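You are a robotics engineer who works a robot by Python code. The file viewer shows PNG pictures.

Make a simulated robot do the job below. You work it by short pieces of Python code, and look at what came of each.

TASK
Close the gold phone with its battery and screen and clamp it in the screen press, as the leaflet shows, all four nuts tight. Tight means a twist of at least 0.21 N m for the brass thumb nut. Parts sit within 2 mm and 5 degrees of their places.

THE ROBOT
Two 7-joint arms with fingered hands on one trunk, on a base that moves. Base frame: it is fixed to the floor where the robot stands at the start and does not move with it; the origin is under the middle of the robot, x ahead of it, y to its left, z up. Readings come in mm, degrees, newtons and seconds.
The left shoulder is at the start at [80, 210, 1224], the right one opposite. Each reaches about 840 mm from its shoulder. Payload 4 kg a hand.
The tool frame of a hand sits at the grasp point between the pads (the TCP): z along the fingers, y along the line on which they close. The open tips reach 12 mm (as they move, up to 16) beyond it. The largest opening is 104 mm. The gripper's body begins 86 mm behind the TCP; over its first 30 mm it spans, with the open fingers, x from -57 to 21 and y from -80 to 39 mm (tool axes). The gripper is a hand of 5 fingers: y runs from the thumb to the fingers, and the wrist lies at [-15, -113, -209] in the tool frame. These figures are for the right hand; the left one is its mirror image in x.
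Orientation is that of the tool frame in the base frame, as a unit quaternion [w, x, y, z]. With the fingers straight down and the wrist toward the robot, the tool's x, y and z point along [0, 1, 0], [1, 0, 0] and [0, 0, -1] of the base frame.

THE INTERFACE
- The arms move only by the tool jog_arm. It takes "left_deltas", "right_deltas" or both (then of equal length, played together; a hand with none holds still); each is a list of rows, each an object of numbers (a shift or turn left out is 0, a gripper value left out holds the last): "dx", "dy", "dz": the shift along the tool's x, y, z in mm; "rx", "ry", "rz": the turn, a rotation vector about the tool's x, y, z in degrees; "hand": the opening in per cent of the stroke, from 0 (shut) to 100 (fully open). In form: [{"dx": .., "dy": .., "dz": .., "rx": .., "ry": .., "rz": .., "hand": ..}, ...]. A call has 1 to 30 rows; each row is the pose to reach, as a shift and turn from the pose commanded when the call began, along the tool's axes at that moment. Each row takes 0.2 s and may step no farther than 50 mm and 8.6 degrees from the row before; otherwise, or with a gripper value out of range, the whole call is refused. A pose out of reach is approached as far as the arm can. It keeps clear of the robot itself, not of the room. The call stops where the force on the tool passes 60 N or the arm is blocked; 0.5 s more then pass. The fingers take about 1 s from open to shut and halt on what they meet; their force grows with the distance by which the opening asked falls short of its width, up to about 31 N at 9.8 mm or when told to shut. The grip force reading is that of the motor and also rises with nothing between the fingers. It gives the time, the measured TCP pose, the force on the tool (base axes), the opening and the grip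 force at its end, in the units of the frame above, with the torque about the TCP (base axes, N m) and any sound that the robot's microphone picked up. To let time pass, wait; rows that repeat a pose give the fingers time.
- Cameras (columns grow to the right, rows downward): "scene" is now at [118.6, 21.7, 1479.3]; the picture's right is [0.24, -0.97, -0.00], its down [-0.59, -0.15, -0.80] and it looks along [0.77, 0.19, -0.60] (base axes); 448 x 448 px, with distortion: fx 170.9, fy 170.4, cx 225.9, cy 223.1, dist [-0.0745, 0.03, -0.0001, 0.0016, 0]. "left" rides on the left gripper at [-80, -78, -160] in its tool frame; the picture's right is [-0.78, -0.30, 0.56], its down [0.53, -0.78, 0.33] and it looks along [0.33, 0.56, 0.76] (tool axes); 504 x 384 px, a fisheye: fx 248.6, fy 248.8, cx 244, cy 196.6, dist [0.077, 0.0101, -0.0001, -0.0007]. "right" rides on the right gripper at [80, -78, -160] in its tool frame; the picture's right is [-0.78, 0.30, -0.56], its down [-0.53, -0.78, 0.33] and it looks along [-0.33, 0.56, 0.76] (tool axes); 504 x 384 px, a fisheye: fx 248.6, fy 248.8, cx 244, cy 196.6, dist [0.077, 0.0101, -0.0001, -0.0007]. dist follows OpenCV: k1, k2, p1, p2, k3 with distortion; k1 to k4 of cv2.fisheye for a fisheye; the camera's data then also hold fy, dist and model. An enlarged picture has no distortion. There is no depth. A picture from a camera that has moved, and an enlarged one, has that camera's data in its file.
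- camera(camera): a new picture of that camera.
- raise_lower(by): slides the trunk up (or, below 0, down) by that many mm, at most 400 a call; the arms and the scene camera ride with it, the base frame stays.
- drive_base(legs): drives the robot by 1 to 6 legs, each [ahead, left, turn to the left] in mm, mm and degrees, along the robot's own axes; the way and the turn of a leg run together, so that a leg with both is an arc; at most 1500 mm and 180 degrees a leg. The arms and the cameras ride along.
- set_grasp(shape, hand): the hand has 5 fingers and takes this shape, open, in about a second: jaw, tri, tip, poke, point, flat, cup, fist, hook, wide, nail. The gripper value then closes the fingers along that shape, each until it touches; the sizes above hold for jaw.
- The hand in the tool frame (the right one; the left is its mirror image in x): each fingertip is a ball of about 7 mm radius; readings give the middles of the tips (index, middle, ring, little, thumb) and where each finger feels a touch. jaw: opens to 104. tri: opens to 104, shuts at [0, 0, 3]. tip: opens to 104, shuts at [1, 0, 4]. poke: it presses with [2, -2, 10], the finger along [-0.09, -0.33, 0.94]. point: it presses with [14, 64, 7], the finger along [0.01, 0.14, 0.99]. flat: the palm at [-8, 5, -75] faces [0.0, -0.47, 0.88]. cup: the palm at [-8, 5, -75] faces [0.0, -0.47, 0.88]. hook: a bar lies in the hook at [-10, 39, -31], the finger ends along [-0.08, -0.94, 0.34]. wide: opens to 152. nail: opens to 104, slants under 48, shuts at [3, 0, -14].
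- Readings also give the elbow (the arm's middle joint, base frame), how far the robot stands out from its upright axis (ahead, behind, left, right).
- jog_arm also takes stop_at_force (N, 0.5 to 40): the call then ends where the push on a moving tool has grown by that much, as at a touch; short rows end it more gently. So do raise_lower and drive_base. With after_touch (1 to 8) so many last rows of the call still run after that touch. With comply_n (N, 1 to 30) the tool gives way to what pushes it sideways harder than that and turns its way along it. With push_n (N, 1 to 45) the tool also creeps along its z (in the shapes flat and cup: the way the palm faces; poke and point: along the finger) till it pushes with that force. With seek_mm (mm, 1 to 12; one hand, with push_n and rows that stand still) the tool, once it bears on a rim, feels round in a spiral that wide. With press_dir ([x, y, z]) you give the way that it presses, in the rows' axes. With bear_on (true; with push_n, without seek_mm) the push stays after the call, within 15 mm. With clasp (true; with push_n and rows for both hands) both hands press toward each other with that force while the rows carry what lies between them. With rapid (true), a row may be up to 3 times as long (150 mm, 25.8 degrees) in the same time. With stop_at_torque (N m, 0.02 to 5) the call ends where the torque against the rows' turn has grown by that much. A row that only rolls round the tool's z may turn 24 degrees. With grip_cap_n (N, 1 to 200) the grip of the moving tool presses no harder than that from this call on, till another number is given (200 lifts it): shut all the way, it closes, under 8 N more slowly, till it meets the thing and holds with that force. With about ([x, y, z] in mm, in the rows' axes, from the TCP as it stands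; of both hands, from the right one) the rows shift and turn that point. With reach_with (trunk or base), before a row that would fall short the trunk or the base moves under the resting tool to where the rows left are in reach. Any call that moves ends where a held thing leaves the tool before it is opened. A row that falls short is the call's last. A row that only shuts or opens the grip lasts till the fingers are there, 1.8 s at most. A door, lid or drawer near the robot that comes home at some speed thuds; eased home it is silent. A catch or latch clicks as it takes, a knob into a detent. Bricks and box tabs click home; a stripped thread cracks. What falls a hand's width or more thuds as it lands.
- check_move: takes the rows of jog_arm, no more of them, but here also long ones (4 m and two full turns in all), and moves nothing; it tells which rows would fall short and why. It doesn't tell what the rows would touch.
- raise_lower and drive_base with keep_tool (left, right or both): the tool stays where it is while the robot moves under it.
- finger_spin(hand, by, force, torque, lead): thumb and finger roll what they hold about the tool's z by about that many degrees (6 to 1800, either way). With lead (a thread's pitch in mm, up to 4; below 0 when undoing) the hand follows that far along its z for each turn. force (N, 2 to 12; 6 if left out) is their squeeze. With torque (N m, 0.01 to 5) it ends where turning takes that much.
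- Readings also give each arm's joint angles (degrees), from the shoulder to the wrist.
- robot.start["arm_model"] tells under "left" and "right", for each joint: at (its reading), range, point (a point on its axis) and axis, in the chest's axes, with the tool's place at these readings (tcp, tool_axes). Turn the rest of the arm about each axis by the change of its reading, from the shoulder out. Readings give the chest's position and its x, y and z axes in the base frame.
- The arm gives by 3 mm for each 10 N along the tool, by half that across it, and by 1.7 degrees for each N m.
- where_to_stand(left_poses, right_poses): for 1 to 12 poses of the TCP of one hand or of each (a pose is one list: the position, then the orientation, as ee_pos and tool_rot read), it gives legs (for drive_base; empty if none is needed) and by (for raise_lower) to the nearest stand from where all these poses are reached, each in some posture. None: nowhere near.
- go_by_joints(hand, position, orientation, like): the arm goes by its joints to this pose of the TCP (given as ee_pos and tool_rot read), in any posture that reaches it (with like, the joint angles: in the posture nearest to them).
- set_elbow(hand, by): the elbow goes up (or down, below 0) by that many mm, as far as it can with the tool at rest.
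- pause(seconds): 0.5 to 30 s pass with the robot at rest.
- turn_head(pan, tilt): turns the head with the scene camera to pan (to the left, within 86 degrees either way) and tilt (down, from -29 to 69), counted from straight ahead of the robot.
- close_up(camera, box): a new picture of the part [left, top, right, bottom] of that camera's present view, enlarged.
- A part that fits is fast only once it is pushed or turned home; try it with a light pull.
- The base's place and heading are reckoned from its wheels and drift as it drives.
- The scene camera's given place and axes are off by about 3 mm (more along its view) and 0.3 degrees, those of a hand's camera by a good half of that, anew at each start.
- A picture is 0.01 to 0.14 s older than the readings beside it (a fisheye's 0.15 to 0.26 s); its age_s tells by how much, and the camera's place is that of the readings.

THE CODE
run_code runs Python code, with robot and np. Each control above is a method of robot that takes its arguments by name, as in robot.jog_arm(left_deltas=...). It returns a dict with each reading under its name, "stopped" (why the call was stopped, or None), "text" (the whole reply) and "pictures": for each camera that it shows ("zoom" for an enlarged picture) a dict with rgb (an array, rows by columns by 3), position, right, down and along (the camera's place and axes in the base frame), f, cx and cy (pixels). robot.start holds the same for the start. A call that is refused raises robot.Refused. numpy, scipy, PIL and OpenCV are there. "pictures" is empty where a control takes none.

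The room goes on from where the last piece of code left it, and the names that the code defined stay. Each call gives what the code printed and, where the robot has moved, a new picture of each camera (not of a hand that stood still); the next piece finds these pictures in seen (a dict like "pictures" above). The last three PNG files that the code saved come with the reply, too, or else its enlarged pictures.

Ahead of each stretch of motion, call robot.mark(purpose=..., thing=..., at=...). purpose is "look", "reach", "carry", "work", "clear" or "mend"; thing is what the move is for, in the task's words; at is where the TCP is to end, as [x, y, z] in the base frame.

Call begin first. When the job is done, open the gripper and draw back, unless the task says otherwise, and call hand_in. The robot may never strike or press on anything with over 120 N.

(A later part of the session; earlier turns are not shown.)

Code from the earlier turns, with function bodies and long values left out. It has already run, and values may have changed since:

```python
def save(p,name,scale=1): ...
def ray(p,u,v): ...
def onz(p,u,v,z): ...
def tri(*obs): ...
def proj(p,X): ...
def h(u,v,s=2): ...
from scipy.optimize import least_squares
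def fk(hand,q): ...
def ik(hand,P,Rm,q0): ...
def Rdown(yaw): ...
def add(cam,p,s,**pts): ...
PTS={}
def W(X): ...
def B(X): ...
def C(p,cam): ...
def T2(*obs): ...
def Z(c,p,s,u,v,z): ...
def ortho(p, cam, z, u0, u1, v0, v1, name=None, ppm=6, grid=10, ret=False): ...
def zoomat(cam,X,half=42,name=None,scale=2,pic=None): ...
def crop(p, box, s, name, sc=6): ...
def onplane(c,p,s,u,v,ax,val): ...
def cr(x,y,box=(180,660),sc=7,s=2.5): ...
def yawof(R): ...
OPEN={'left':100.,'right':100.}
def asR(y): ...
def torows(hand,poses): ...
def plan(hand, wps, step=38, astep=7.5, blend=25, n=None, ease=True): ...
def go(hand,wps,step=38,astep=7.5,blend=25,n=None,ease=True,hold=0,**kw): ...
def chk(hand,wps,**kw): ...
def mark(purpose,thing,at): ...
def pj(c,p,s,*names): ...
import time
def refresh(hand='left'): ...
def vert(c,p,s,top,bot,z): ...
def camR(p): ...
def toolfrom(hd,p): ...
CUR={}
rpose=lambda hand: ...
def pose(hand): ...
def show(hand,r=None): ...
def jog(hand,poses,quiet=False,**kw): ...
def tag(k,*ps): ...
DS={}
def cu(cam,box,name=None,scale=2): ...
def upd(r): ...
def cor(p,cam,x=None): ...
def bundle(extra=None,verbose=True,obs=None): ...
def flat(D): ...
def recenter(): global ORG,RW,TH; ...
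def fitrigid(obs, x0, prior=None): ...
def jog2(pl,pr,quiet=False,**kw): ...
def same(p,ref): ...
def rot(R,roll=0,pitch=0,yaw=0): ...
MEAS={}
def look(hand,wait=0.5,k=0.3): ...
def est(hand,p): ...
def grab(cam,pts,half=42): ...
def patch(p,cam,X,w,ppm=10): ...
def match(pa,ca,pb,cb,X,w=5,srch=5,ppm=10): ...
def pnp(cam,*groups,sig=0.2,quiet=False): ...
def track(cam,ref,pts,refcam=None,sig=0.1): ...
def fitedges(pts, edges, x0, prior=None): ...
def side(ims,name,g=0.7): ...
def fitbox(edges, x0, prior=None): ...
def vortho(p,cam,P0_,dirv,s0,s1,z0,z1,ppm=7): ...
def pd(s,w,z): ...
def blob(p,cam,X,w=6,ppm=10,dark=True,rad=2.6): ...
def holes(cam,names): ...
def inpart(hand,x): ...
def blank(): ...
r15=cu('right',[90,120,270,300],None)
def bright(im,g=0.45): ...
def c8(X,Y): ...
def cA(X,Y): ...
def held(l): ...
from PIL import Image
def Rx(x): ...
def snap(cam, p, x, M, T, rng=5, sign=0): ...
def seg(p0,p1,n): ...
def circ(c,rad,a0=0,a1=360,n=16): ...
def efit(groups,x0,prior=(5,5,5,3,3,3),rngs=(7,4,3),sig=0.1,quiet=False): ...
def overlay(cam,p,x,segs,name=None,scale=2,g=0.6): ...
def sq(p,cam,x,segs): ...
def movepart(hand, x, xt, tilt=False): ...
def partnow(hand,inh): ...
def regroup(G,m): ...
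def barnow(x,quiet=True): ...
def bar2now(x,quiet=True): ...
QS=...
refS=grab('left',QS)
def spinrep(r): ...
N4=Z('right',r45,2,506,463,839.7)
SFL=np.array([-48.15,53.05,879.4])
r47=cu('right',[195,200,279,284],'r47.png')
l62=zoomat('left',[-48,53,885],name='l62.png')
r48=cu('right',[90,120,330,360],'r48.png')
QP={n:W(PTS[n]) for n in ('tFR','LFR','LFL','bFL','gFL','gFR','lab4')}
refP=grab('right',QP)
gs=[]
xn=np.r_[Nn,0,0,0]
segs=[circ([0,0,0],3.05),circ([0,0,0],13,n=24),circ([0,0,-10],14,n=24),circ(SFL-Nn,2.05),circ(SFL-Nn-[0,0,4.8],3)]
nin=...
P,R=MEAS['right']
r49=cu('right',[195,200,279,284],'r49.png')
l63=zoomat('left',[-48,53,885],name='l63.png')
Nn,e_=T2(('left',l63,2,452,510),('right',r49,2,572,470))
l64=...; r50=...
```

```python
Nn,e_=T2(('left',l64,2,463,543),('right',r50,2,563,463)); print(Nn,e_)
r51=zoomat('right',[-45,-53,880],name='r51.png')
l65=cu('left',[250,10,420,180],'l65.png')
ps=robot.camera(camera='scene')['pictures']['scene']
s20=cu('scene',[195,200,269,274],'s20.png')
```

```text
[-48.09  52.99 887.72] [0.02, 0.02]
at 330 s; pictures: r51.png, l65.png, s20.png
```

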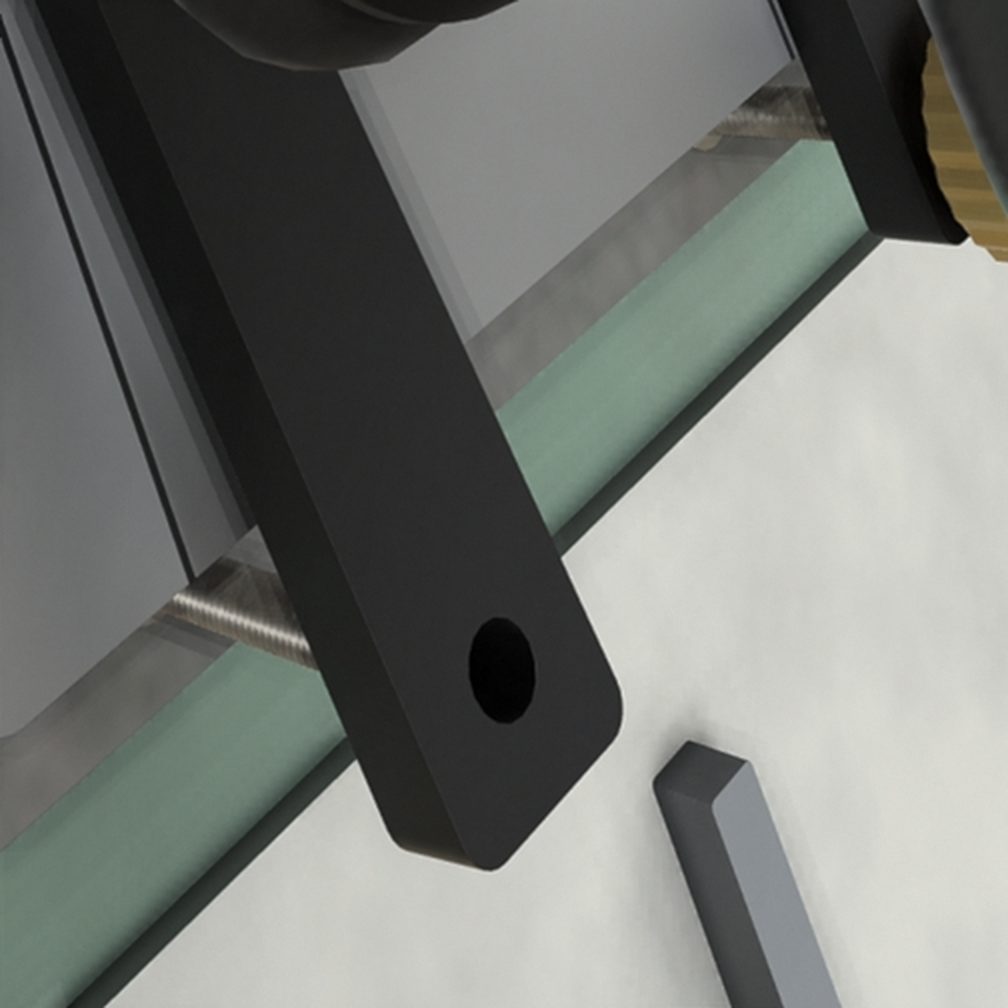

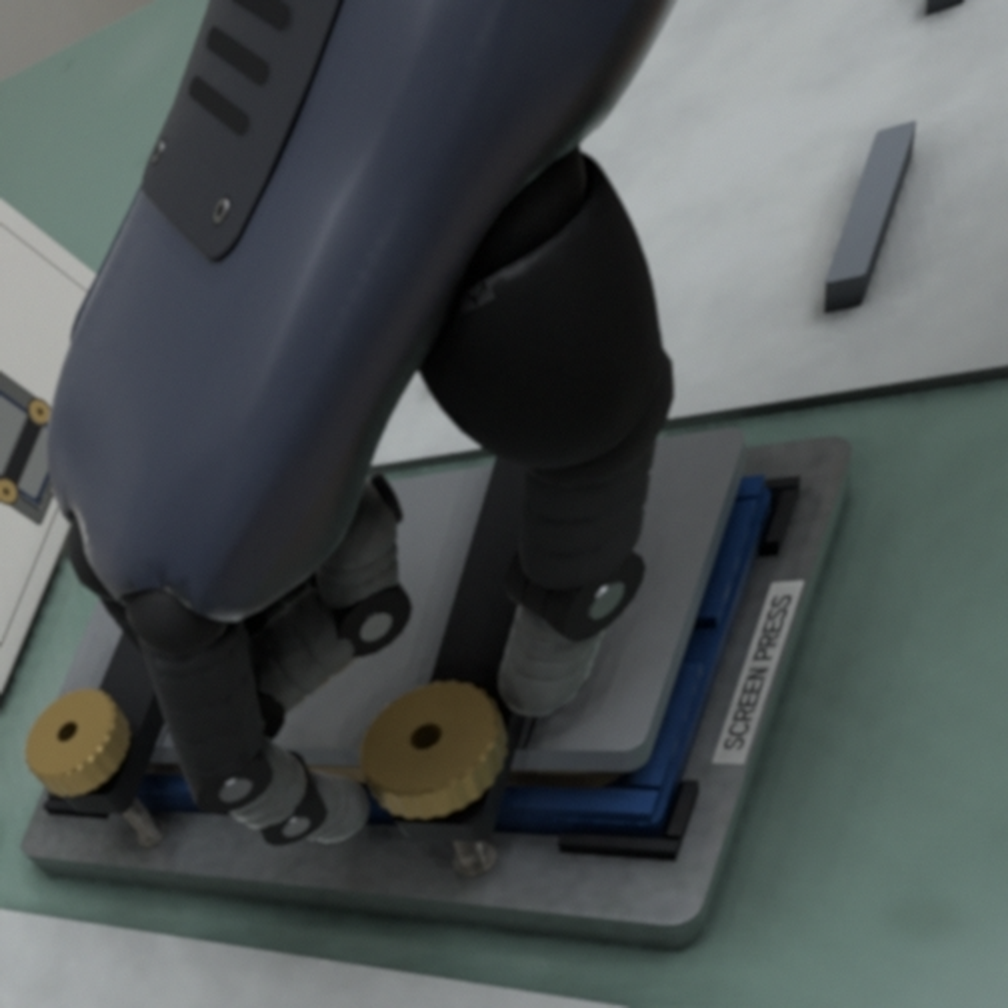

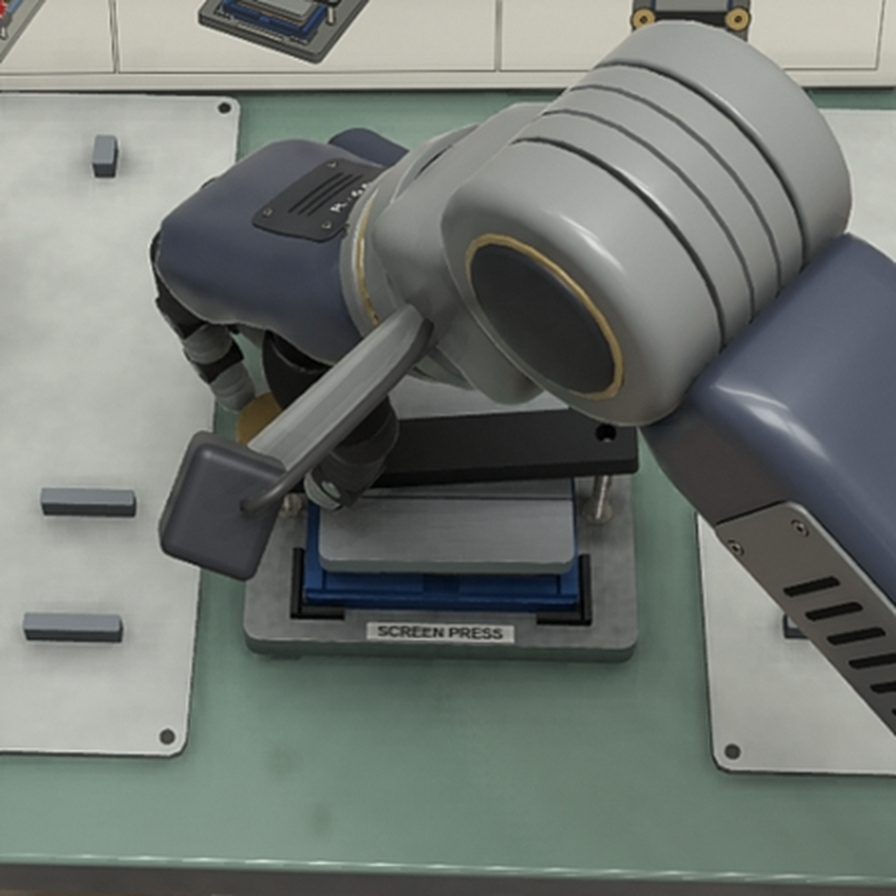

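```python
print(s20['rgb'].shape)
pnp('scene',(s20,2,{'LBR':(224,107),'LFR':(167,736),'RFL':(732,751),'lab3':(367,622),'lab1':(514,625),'lab2':(514,642),'lab4':(367,639),'bFR':(598,515)}))
X,e_=T2(('right',r51,2,502,669),('scene',s20,2,606,432)); print('hole',X,e_)
for z in (876,880,884,886,888,890): print(z,Z('right',r51,2,502,669,z))
print('plate near line right end',Z('right',r51,2,191,583,864.6),'far',Z('right',r51,2,793,58,864.6))
print('plate near line left end',Z('left',l64,2,689,575,864.6),'before',Z('left',l63,2,683,579,864.6),Z('left',l62,2,673,588,864.6))
```

```text
(448, 448, 3)
scene pnp [-0.41 -0.45  0.62 -0.02  0.01 -0.02] res [0.39 0.07 0.2  0.27 0.15 0.22 0.3  1.08]
hole [-47.48 -51.25 886.98] [0.13, 0.13]
876 [-39.75 -58.65 876.  ]
880 [-42.62 -55.95 880.  ]
884 [-45.5  -53.25 884.  ]
886 [-46.93 -51.9  886.  ]
888 [-48.37 -50.55 888.  ]
890 [-49.81 -49.2  890.  ]
plate near line right end [-59.81 -41.72 864.6 ] far [ 36.33 -40.6  864.6 ]
plate near line left end [-60.76  40.88 864.6 ] before [-60.45  41.76 864.6 ] [-60.45  41.69 864.6 ]
at 330 s; pictures: none, as the robot has not moved
```

```python
mark('mend','third brass thumb nut, backed off to let the near bar lie flat',[-48,53,886.5])
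r=upd(robot.finger_spin(hand='right',by=-260,lead=-1.0,force=6)); CUR.pop('right',None); spinrep(r)
time.sleep(.4)
refP.pop('tFR',None)
track('right',refP,QP)
r52=cu('right',[195,200,279,284],'r52.png')
r53=zoomat('right',[-45,-53,880],name='r53.png')
track('left',refS,QS)
l66=zoomat('left',[-48,53,885],name='l66.png')
```

```text
['time_s: 354.6', 'right_ee_pos: [745.6, 215.8, 887.7]', 'right_force: [1.2, 0.8, 0.5]', 'right_mean force: [-0.04, -0.05, -0.32]', 'right_wrist_torque: [-0.02, -0.04, -0.04]', 'right_finger_gap: 32.1', 'right_grasp_force: 0.0', 'right_fingertips: [[-0.2, 22.5, 3.8], [-9.0, -3.8, -46.9], [-24.6, -6.9, -56.5], [-36.5, -8.0, -61.8], [-0.5, -23.3, 2.8]]', 'fingers rolled: -260.0', 'strokes: 3']
[('LFR', 0.99), ('LFL', 0.99), ('bFL', 0.31), ('gFL', 0.95), ('gFR', 0.92), ('lab4', 0.96), ('k1', 0.0)]
right pnp [ 0.08  1.16 -1.4  -0.01 -0.02 -0.03] res [0.53 0.03 0.65 0.11 0.66]
right est [-48.14  51.63 888.17] yaw 124.60 aim [-47.74  53.05 887.7 ]
[('LFR', 1.0), ('RBL', 0.03), ('lab2', 1.0), ('lab4', 1.0), ('gFL', 1.0), ('LBR', 1.0), ('RFL', 1.0), ('k', 0.99), ('cBL', 0.99)]
left pnp [-0.63 -0.38  0.12  0.02  0.05 -0.02] res [0.05 0.   0.1  0.02 0.01 0.07 0.07 0.02]
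left est [-26.05 191.27 924.64] yaw -41.95 aim [-25. 190. 925.]
at 355 s; pictures: scene, right, r52.png, r53.png, l66.png
```

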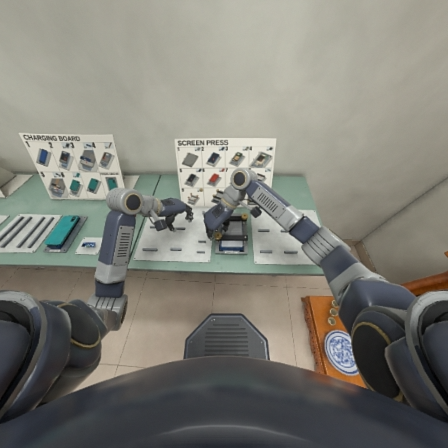

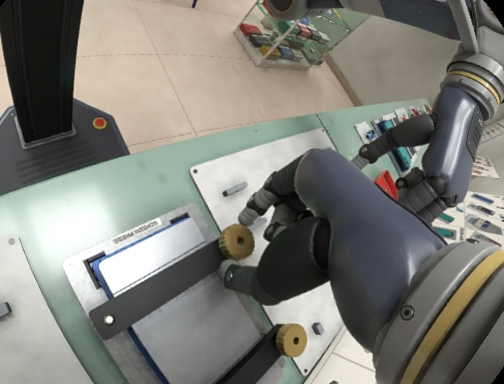

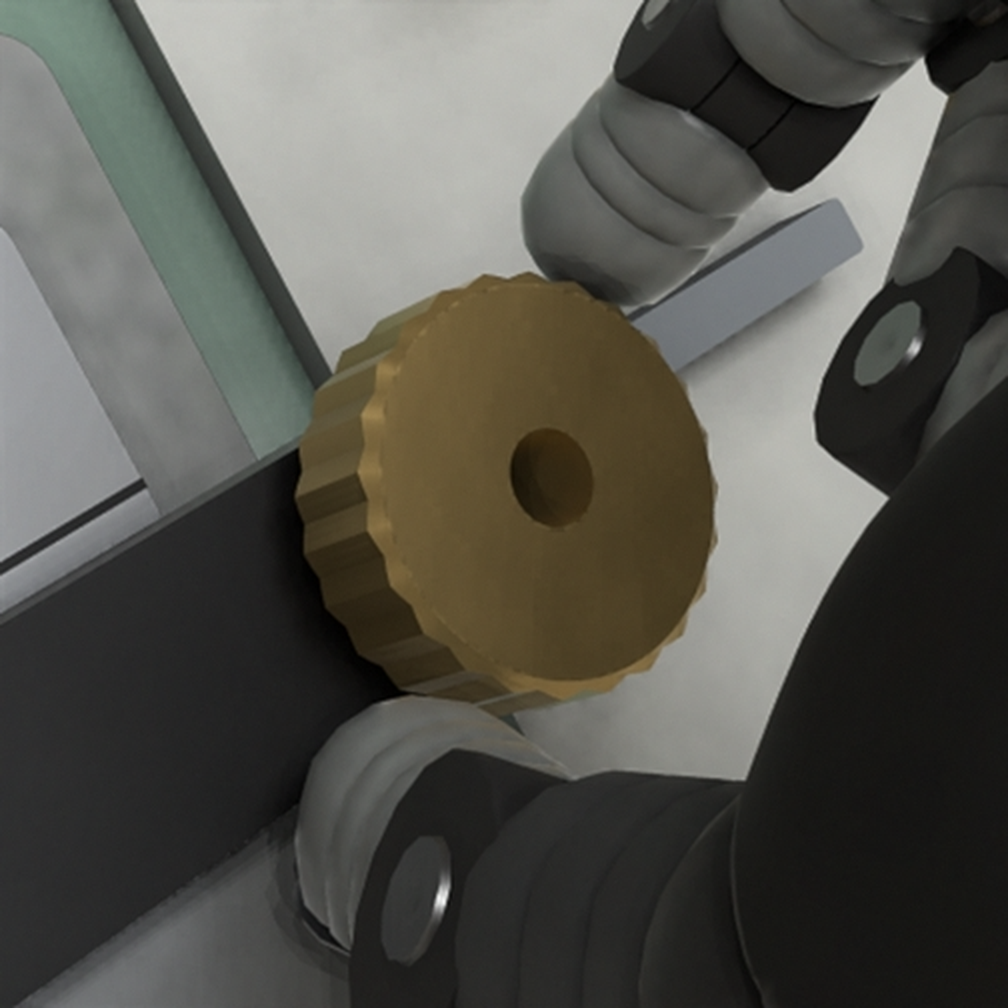

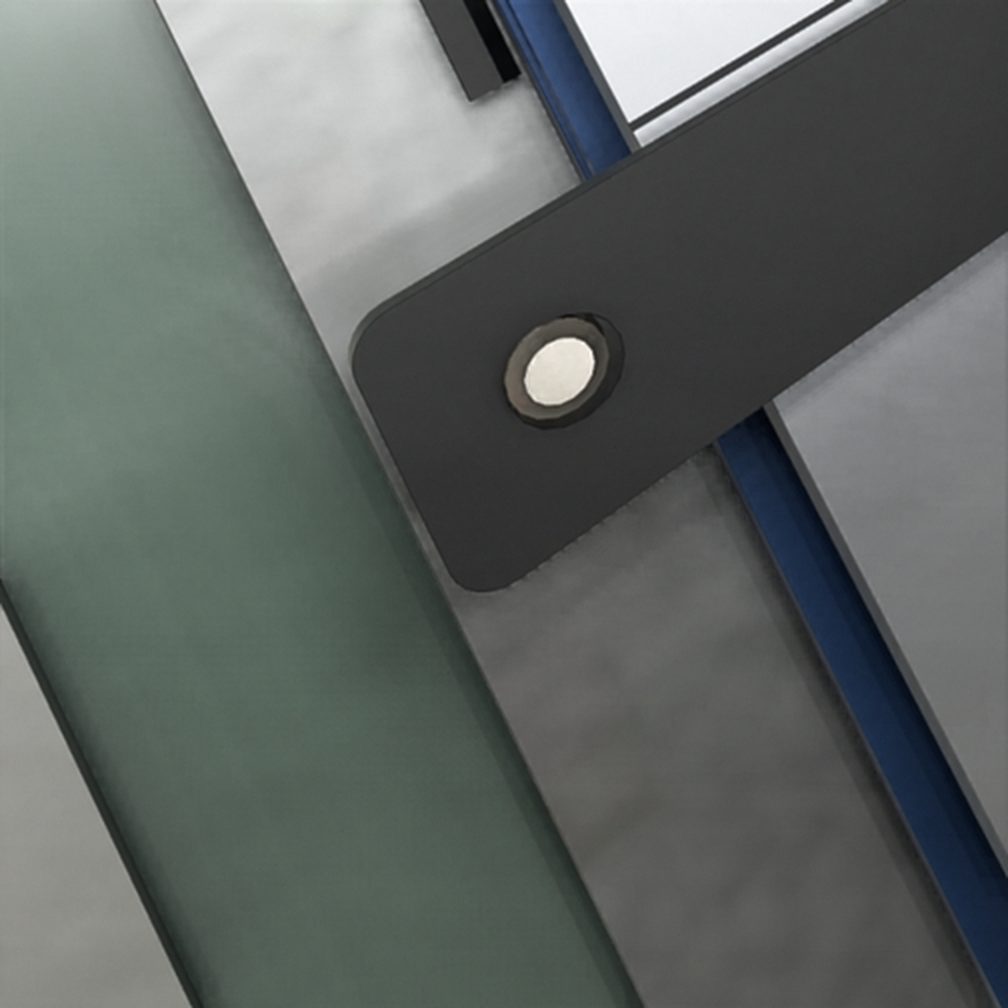

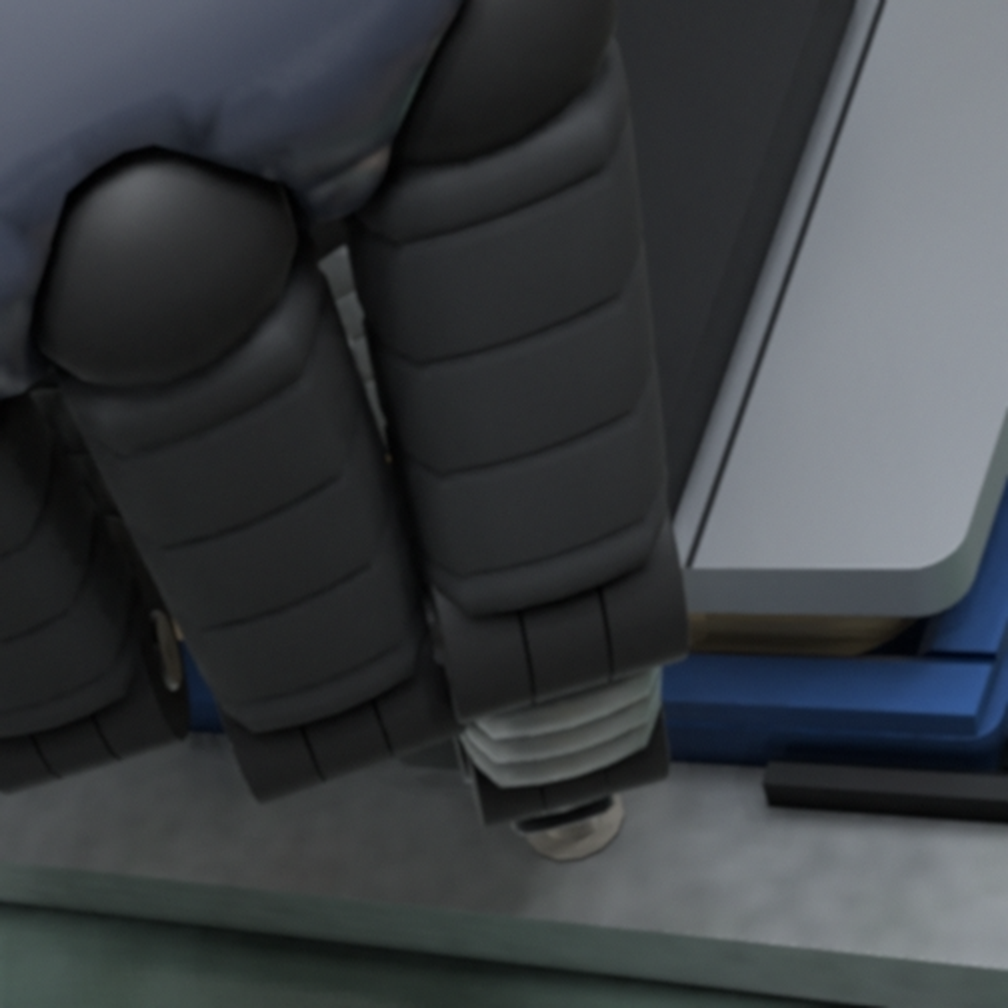

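```python
s21=cu('scene',[195,200,269,274],'s21.png')
l67=cu('left',[300,10,420,130],'l67.png')
r54=cu('right',[70,180,310,384],'r54.png')
```

```text
at 355 s; pictures: s21.png, l67.png, r54.png
```

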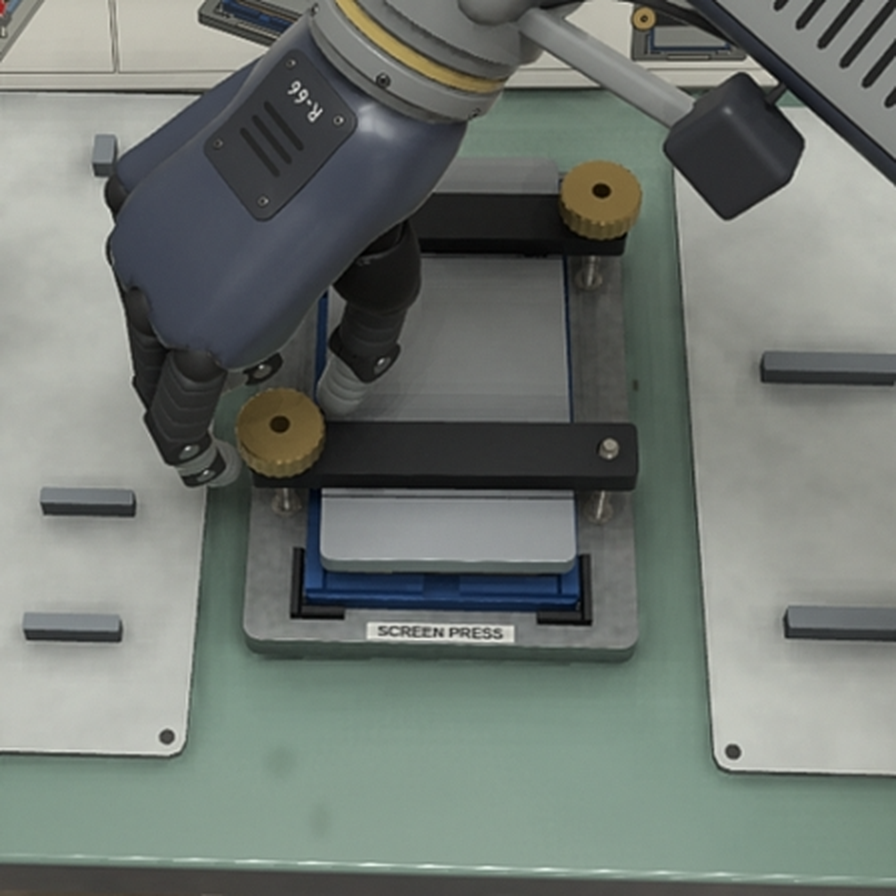

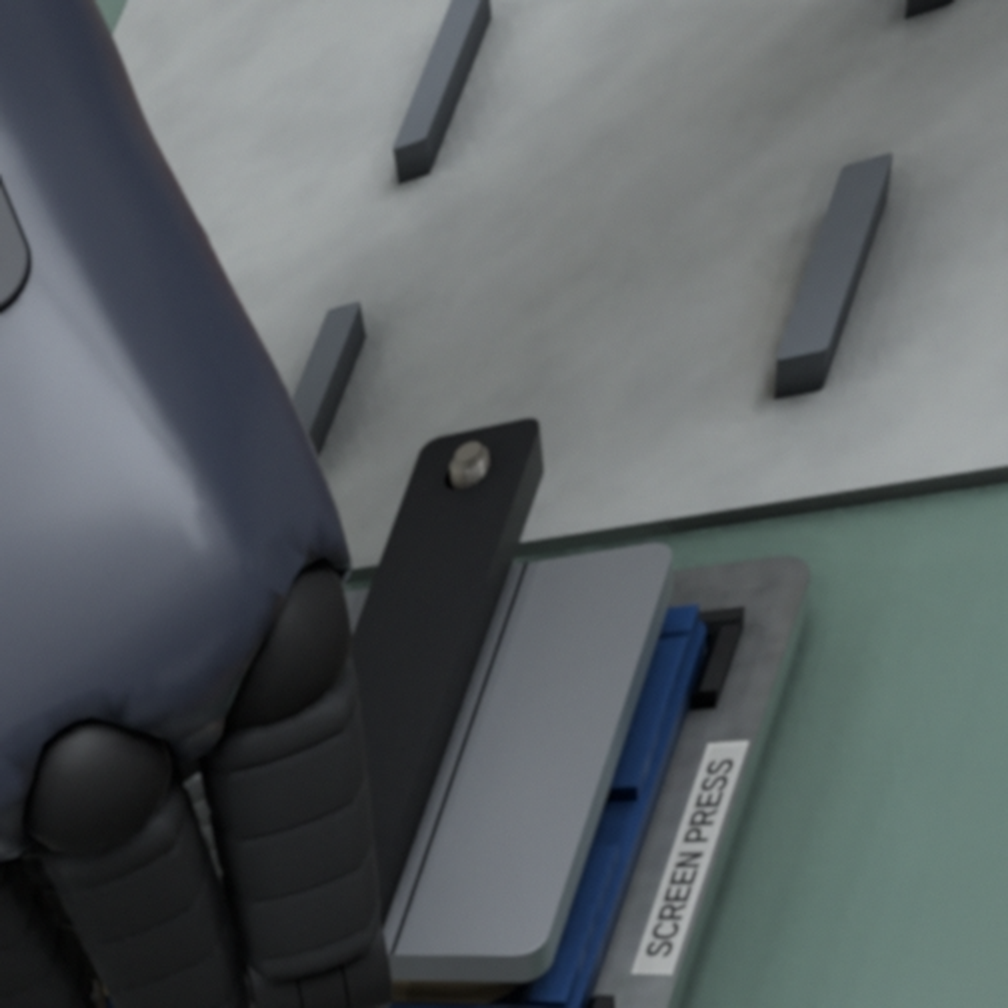

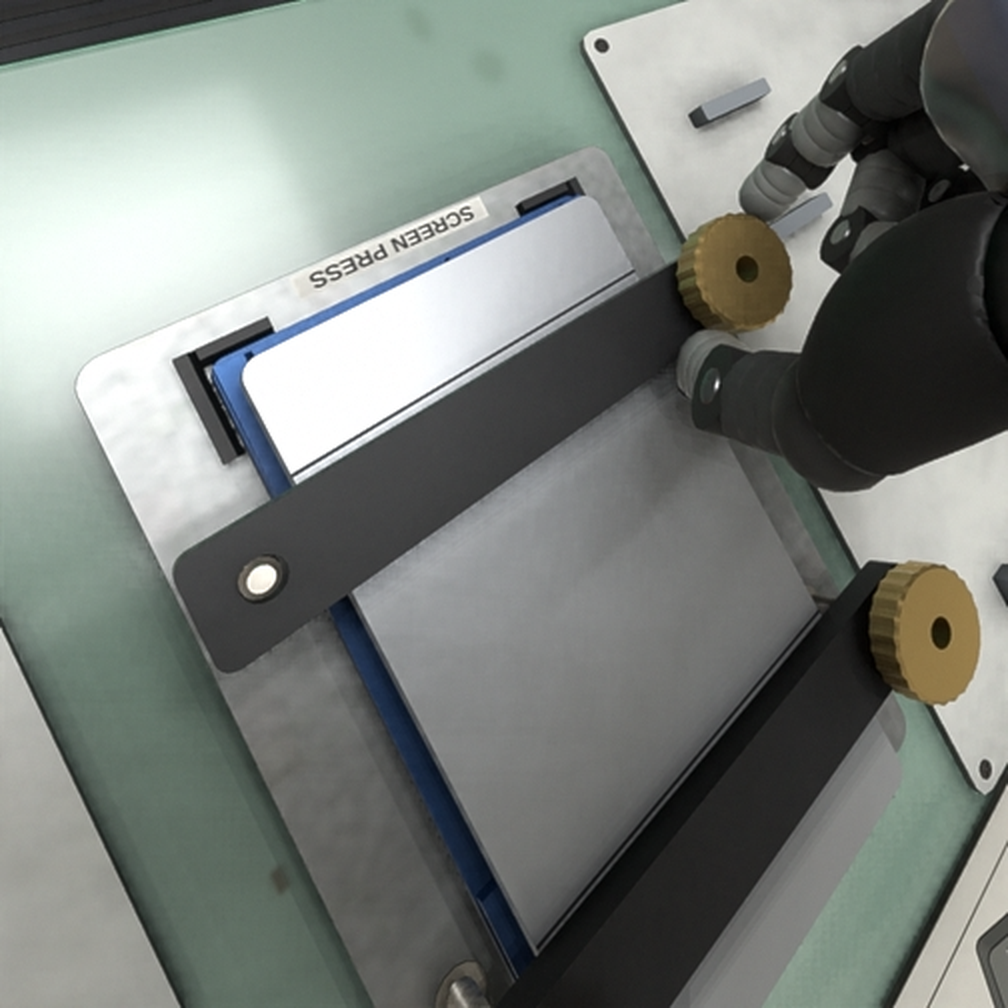

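```python
pnp('right',(r54,2,{'LFR':(601,45),'LBR':(985,768),'gFR':(174,358),'sp1':(281,879),'NBL':(941,632),'lab4':(481,196),'lab3':(488,215)}),(r53,2,{'tFR':(559,371)}))
est('right',r54)
pnp('scene',(s21,2,{'LFR':(167,736),'RFL':(732,751),'lab3':(367,622),'lab1':(514,625),'lab2':(514,642),'lab4':(367,639),'bFL':(287,505),'NBR':(601,190),'tFR':(610,444)}))
print('nut3',T2(('right',r52,2,552,477),('scene',s21,2,280,424)))
GF=[('right',r53,seg([9.9,-58,0],[9.9,-47,0],6)),('right',r53,seg([9.9,-38,0],[9.9,-25,0],6)),('right',r53,seg([-6,-63,0],[6,-63,0],6)),
    ('left',l67,seg([-6,-63,0],[6,-63,0],6)),('left',l67,seg([9.9,-58,0],[9.9,-30,0],10)),('left',l67,seg([-9.9,-59,-10],[-9.9,-45,-10],6)),('right',r54,seg([9.9,-30,0],[9.9,20,0],10)),('scene',s21,seg([9.9,-35,0],[9.9,15,0],10))]
xe=efit(GF,[-48,0,875.7,-1.2,0,0],prior=(3,3,3,3,1,1),rngs=(6,3,3))
for s_ in (-53,53): print('top hole',xe[:3]+Rx(xe)@[0,s_,0])
print('line right end',T2(('right',r53,2,631,126),('left',l67,2,525,563)))
print('line left end',T2(('right',r52,2,143,483),('left',l66,2,692,567)))
print('far line',Z('right',r54,2,535,948,864.3),Z('right',r54,2,818,611,864.3))
overlay('left',l67,xe,[g[2] for g in GF if g[1] is l67],'o1.png')
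```

```text
right pnp [ 0.57  1.27 -0.62 -0.05  0.02 -0.02] res [0.12 0.08 0.57 0.28 0.06 0.4  0.45 0.18]
right est [-47.64  52.47 887.86] yaw 124.55 aim [-47.74  53.05 887.7 ]
scene pnp [-0.08 -0.18  0.26  0.01 -0.01  0.02] res [0.08 0.39 0.2  0.04 0.35 0.33 0.29 0.47 0.57]
nut3 (array([-47.87,  53.11, 888.34]), [0.11, 0.11])
  grp mean -0.00 sd 0.03 str 8.3
  grp mean 0.03 sd 0.02 str 24.6
  grp mean -0.00 sd 0.02 str 12.5
  grp mean 0.01 sd 0.04 str 24.4
  grp mean -0.01 sd 0.09 str 19.2
  grp mean 0.09 sd 0.05 str 18.8
  grp mean -0.03 sd 0.07 str 22.7
  grp mean -0.01 sd 0.04 str 23.2
fit [-47.22   0.3  874.46  -1.61  -0.67   0.1 ] sd [0.06 0.04 0.18 0.17 0.56 0.07]
top hole [-47.15 -52.68 875.95]
top hole [-47.3   53.28 872.98]
line right end (array([-58.89, -42.16, 864.14]), [0.14, 0.14])
line left end (array([-60.11,  39.59, 863.52]), [0.28, 0.28])
far line [ 36.58 -41.38 864.3 ] [ 35.61  40.18 864.3 ]
at 355 s; pictures: o1.png
```

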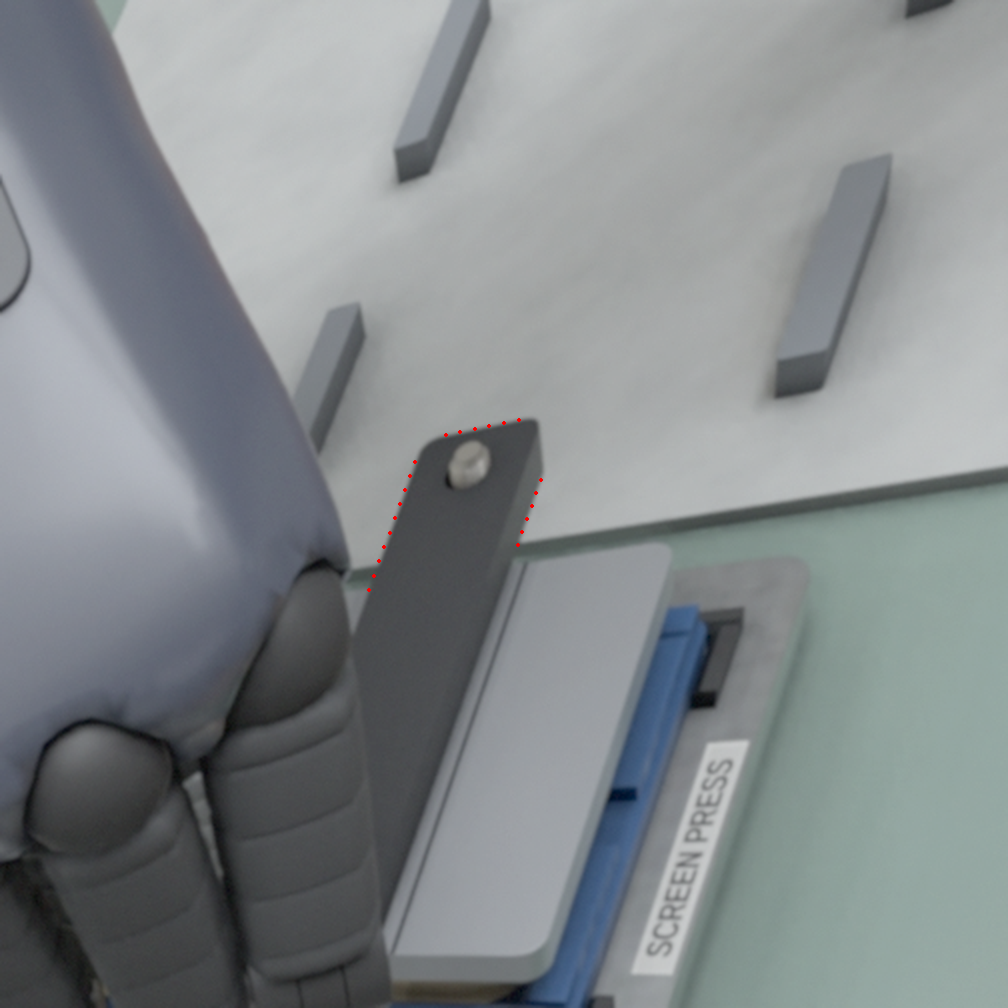

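```python
ims=[Image.fromarray(globals()[k]['rgb']).resize((336,336)) for k in ('r13','l29','r14','l30','r15','l31','sI','r16','r17')]
I=Image.new('RGB',(1008,1008))
for i,im in enumerate(ims): I.paste(im,((i%3)*336,(i//3)*336))
I.save('o1.png')
for k in ('r13','l29','r14','l30','r15','l31','sI','r16','r17','l32','r18','sJ','l33'): print(k,globals()[k].get('shot'),[c for c in ('left','right','scene') if (c,globals()[k].get('shot')) in DS])
```

```text
r13 37 ['right']
l29 36 ['left', 'right']
r14 38 ['left', 'right']
l30 38 ['left', 'right']
r15 40 ['right']
l31 38 ['left', 'right']
sI 34 ['left', 'scene']
r16 41 ['right']
r17 49 ['right']
l32 38 ['left', 'right']
r18 49 ['right']
sJ 49 ['right']
l33 49 ['right']
at 355 s; pictures: o1.png
```

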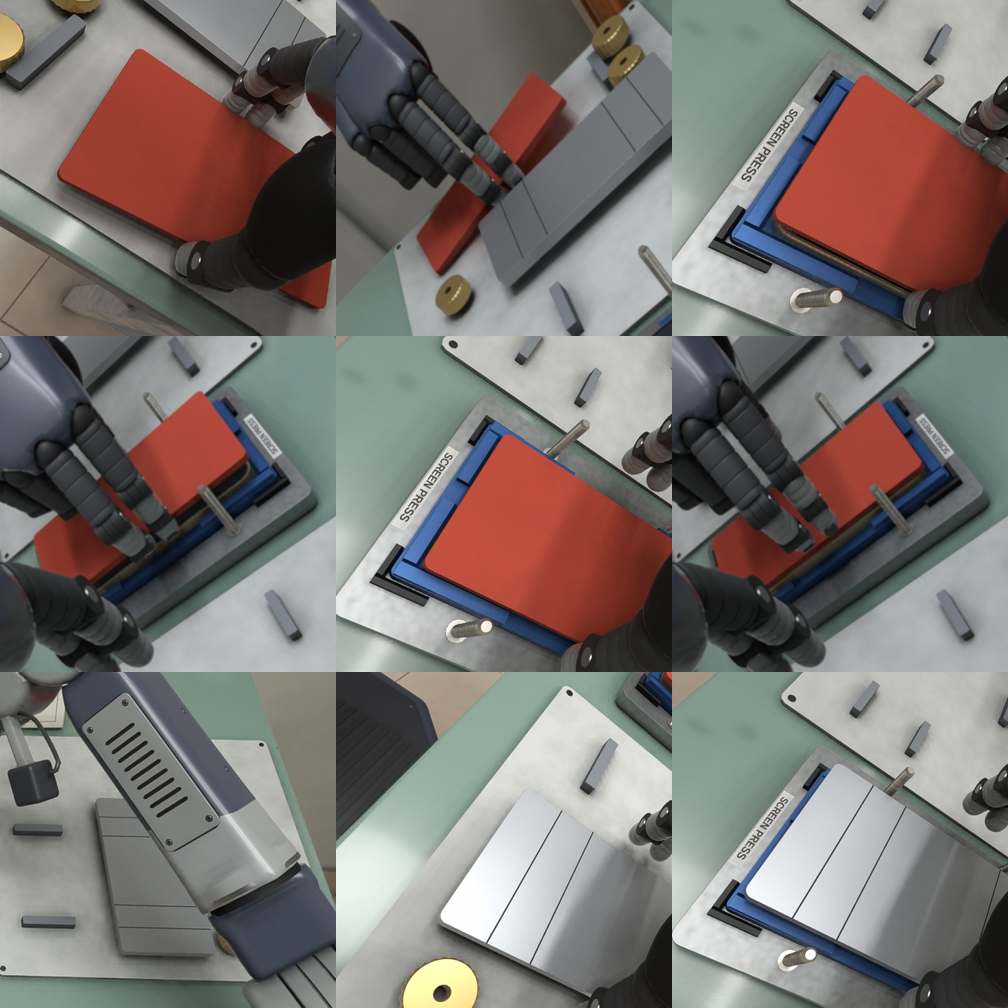

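```python
def boxfit(groups,x0,prior):
    # groups: cam,pic,(axis,sign,from,to,dz); x = pose + half length, half width
    x=np.array(x0,float); x0=x.copy()
    def mt(x,e_):
        ax,sg,a0,a1,dz=e_
        return seg([sg*x[6],a0,dz],[sg*x[6],a1,dz],8) if ax==0 else seg([a0,sg*x[7],dz],[a1,sg*x[7],dz],8)
    for rg in (7,4,3):
        obs=[snap(c,p,x,*mt(x,e_),rng=rg) for c,p,e_ in groups]
        def e(x):
            R=Rx(x); out=[]
            for ob,(c,p,e_) in zip(obs,groups):
                M,T=mt(x,e_); O=np.array([o[0] for o in ob]); D=np.array([o[1] for o in ob])
                n=np.cross(T@R.T,D); n/=np.linalg.norm(n,axis=1)[:,None]; out.append(((M@R.T+x[:3]-O)*n).sum(1))
            return np.array(out)
        s=least_squares(lambda x:np.r_[e(x).ravel()/0.15,(x-x0)/np.array(prior)],x,loss='soft_l1'); x=s.x
    print('box',x,'res',e(x).mean(1)); return x,[(c,p,mt(x,e_)) for c,p,e_ in groups]
xpad,Gp=boxfit([('right',r15,(1,1,-70,-10,0)),('right',r15,(1,-1,-70,-25,0)),('right',r15,(0,-1,-30,30,0))],[-0.5,0.8,858.3,0,0,0.3,77.96,37.83],[3,3,.5,.1,.1,1,.05,.2])
overlay('right',r15,xpad,[g[2] for g in Gp],'o1.png',g=.8)
xpl,Gq=boxfit([('right',r54,(1,-1,-76,-62,0)),('right',r54,(1,-1,-30,30,0)),('right',r54,(1,1,-10,30,0)),('right',r54,(1,1,-76,-64,0)),('right',r54,(0,-1,-30,30,0)),('left',l67,(1,-1,-76,-64,0)),('left',l67,(1,1,-76,-64,0)),('left',l67,(0,-1,-30,30,0))],[-0.7,-0.9,864.3,0,0,0.4,81,41],[3,3,1,.5,.5,1,2,.5])
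overlay('right',r54,xpl,[g[2] for g in Gq if g[1] is r54],'o2.png',g=.9);overlay('left',l67,xpl,[g[2] for g in Gq if g[1] is l67],'o3.png',g=.8)
```

```text
box [ -0.15  -0.64 858.62   0.01   0.03  -0.04  77.96  38.38] res [0.09 0.01 0.  ]
box [ -1.26  -0.88 864.21  -0.42  -0.28   0.49  81.25  41.02] res [-0.02  0.13 -0.04  0.03 -0.07 -0.01 -0.01  0.08]
at 355 s; pictures: o1.png, o2.png, o3.png
```

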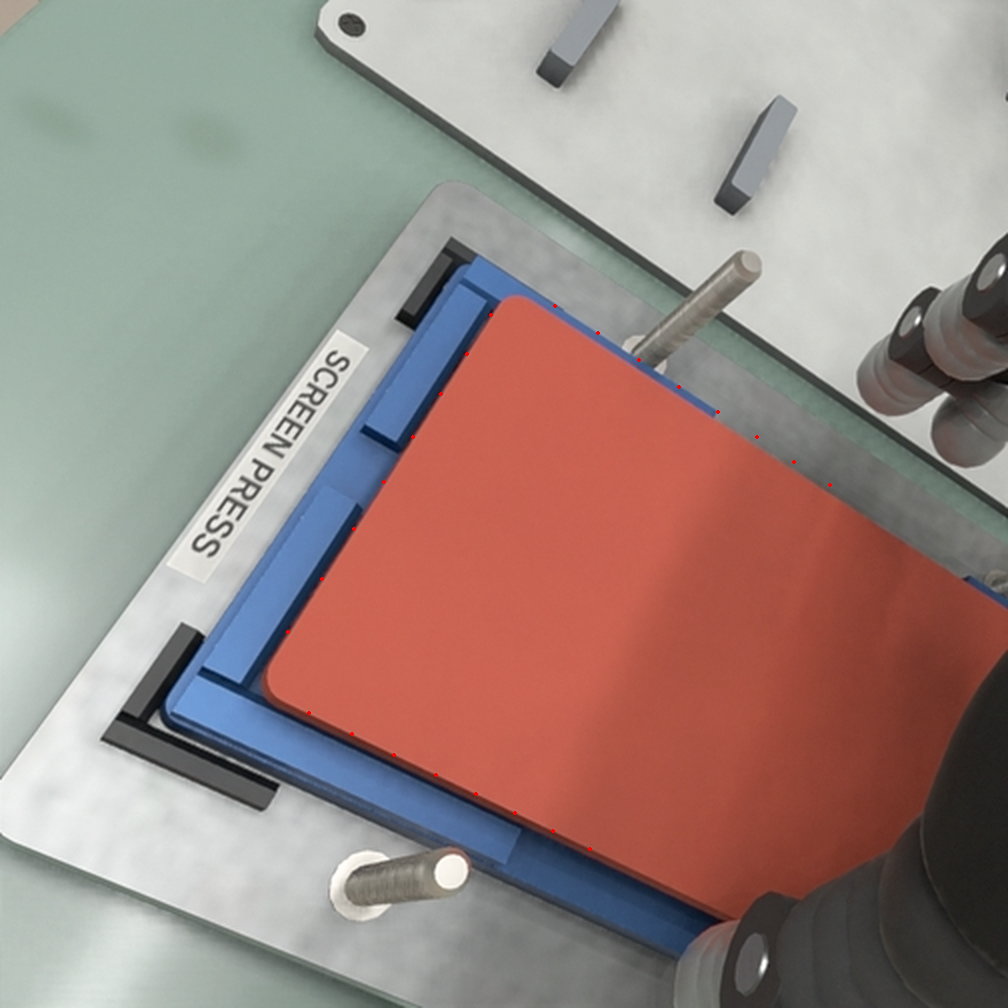

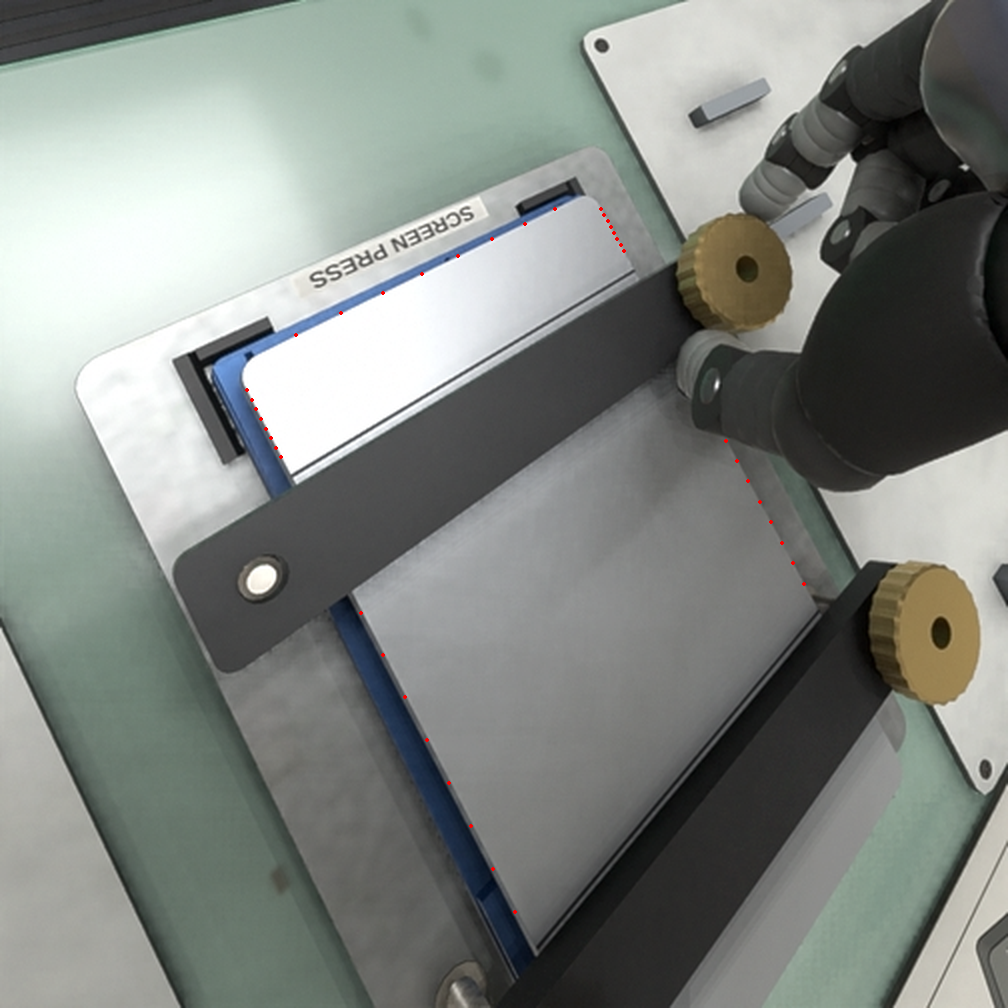

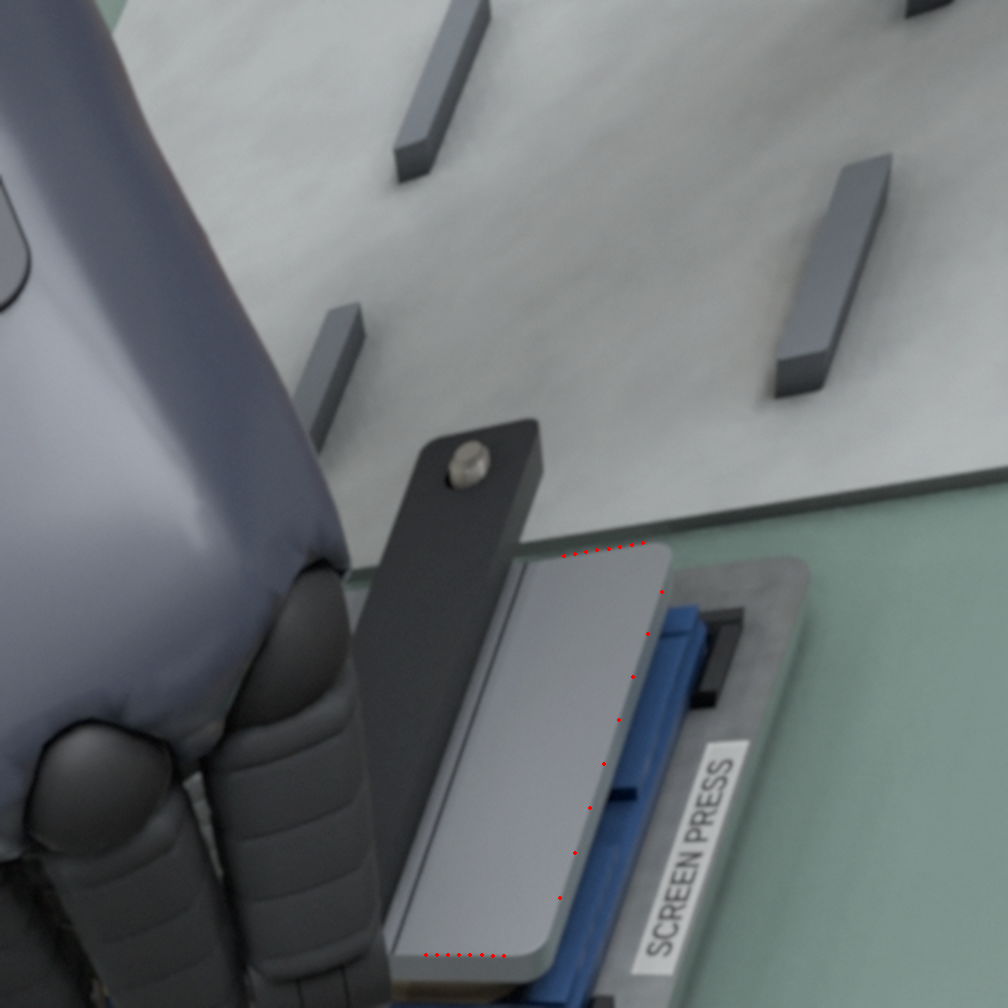

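```python
r15r=dict(r15); c_=r15['rgb'].astype(float); g_=np.clip(c_[...,0]-c_[...,2]*1.2+60,0,255); r15r['rgb']=np.uint8(np.stack([g_]*3,-1))
xpad,Gp=boxfit([('right',r15r,(1,1,-70,-10,0)),('right',r15r,(1,-1,-70,-25,0)),('right',r15r,(0,-1,-30,30,0))],[-0.5,0,858.6,0,0,0.3,77.96,37.83],[3,3,.2,.1,.1,1,.05,.3])
for uv in [(545,312),(700,412),(900,536),(310,708),(590,843),(490,322),(290,635)]: print(Z('right',r15,2,*uv,858.6))
overlay('right',r15,xpad,[g[2] for g in Gp],'o1.png',g=.8)
```

```text
box [ -0.27  -1.89 858.62   0.01  -0.01   0.15  77.96  38.09] res [-0.   -0.01  0.  ]
[-70.99  35.64 858.6 ]
[-38.95  35.72 858.6 ]
[  7.44  36.78 858.6 ]
[-70.4  -38.26 858.6 ]
[-25.6  -38.25 858.6 ]
[-77.68  28.22 858.6 ]
[-77.74 -30.81 858.6 ]
at 355 s; pictures: o1.png
```

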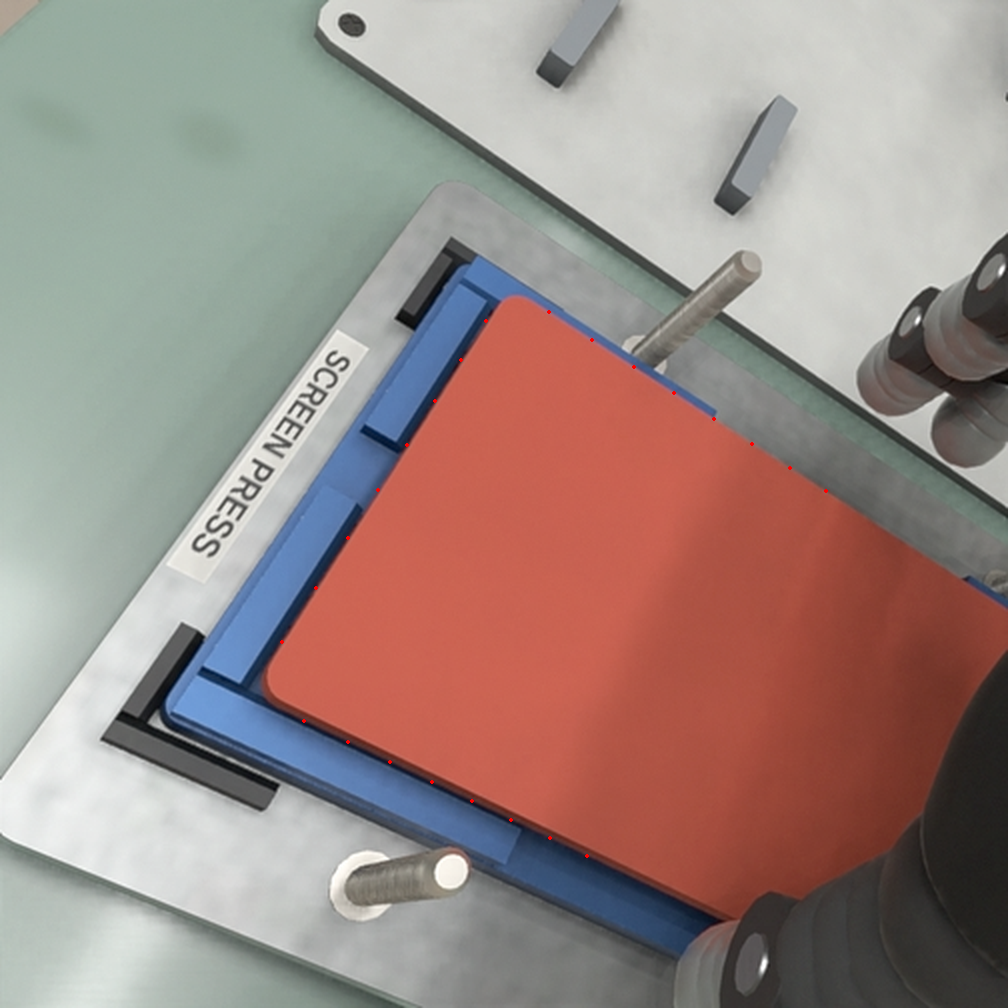

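```python
CUR['right']=MEAS['right']; P,R=MEAS['right']; OPEN['right']=32
wps=[(P+[0,0,28],R,39),([-62,-70,918],Rdown(108),40),([-98,-335,897],Rdown(86),40),([N4[0],N4[1],878],Rdown(85),40),([N4[0],N4[1],861],Rdown(85),39)]
c_=robot.check_move(right_deltas=torows('right',plan('right',wps,step=42,blend=20)))['text']; print(c_[:400])
assert 'every row is in reach' in c_
mark('reach','fourth brass thumb nut',N4-[0,0,1])
r=go('right',wps,step=42,blend=20,hold=1)
p=look('right')
r55=cu('right',[180,205,264,289],'r55.png')
gs=holes('right',['RBL','RFL','RBR','RFR'])
```

```text
every row is in reach
right fingertips at the last pose, as now bent (base frame): [[858.0, -158.0, 855.0], [876.0, -181.0, 906.0], [892.0, -178.0, 915.0], [904.0, -175.0, 921.0], [875.0, -201.0, 856.0]]
right read [-101.36 -357.67  857.9 ] yaw 85.02 [-0.05  0.25] gap 40.6 grip 0.0 F [-0.68  0.2  -0.4 ] T [-0.01  0.    0.  ] t 358.3
   right_fingertips: [[-0.1, 27.0, 4.1], [-8.9, -3.3, -47.2], [-25.5, -7.2, -55.7], [-36.5, -8.0, -61.8], [-0.1, -27.9, 2.7]]
right cam [-102.54 -358.9   857.85] yaw 85.14 [0.   0.19] minus aim [ 0.2  -0.4  -3.15]
RBL 88 RFL 129 RBR 1 RFR 103
at 358 s; pictures: scene, right, r55.png
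```

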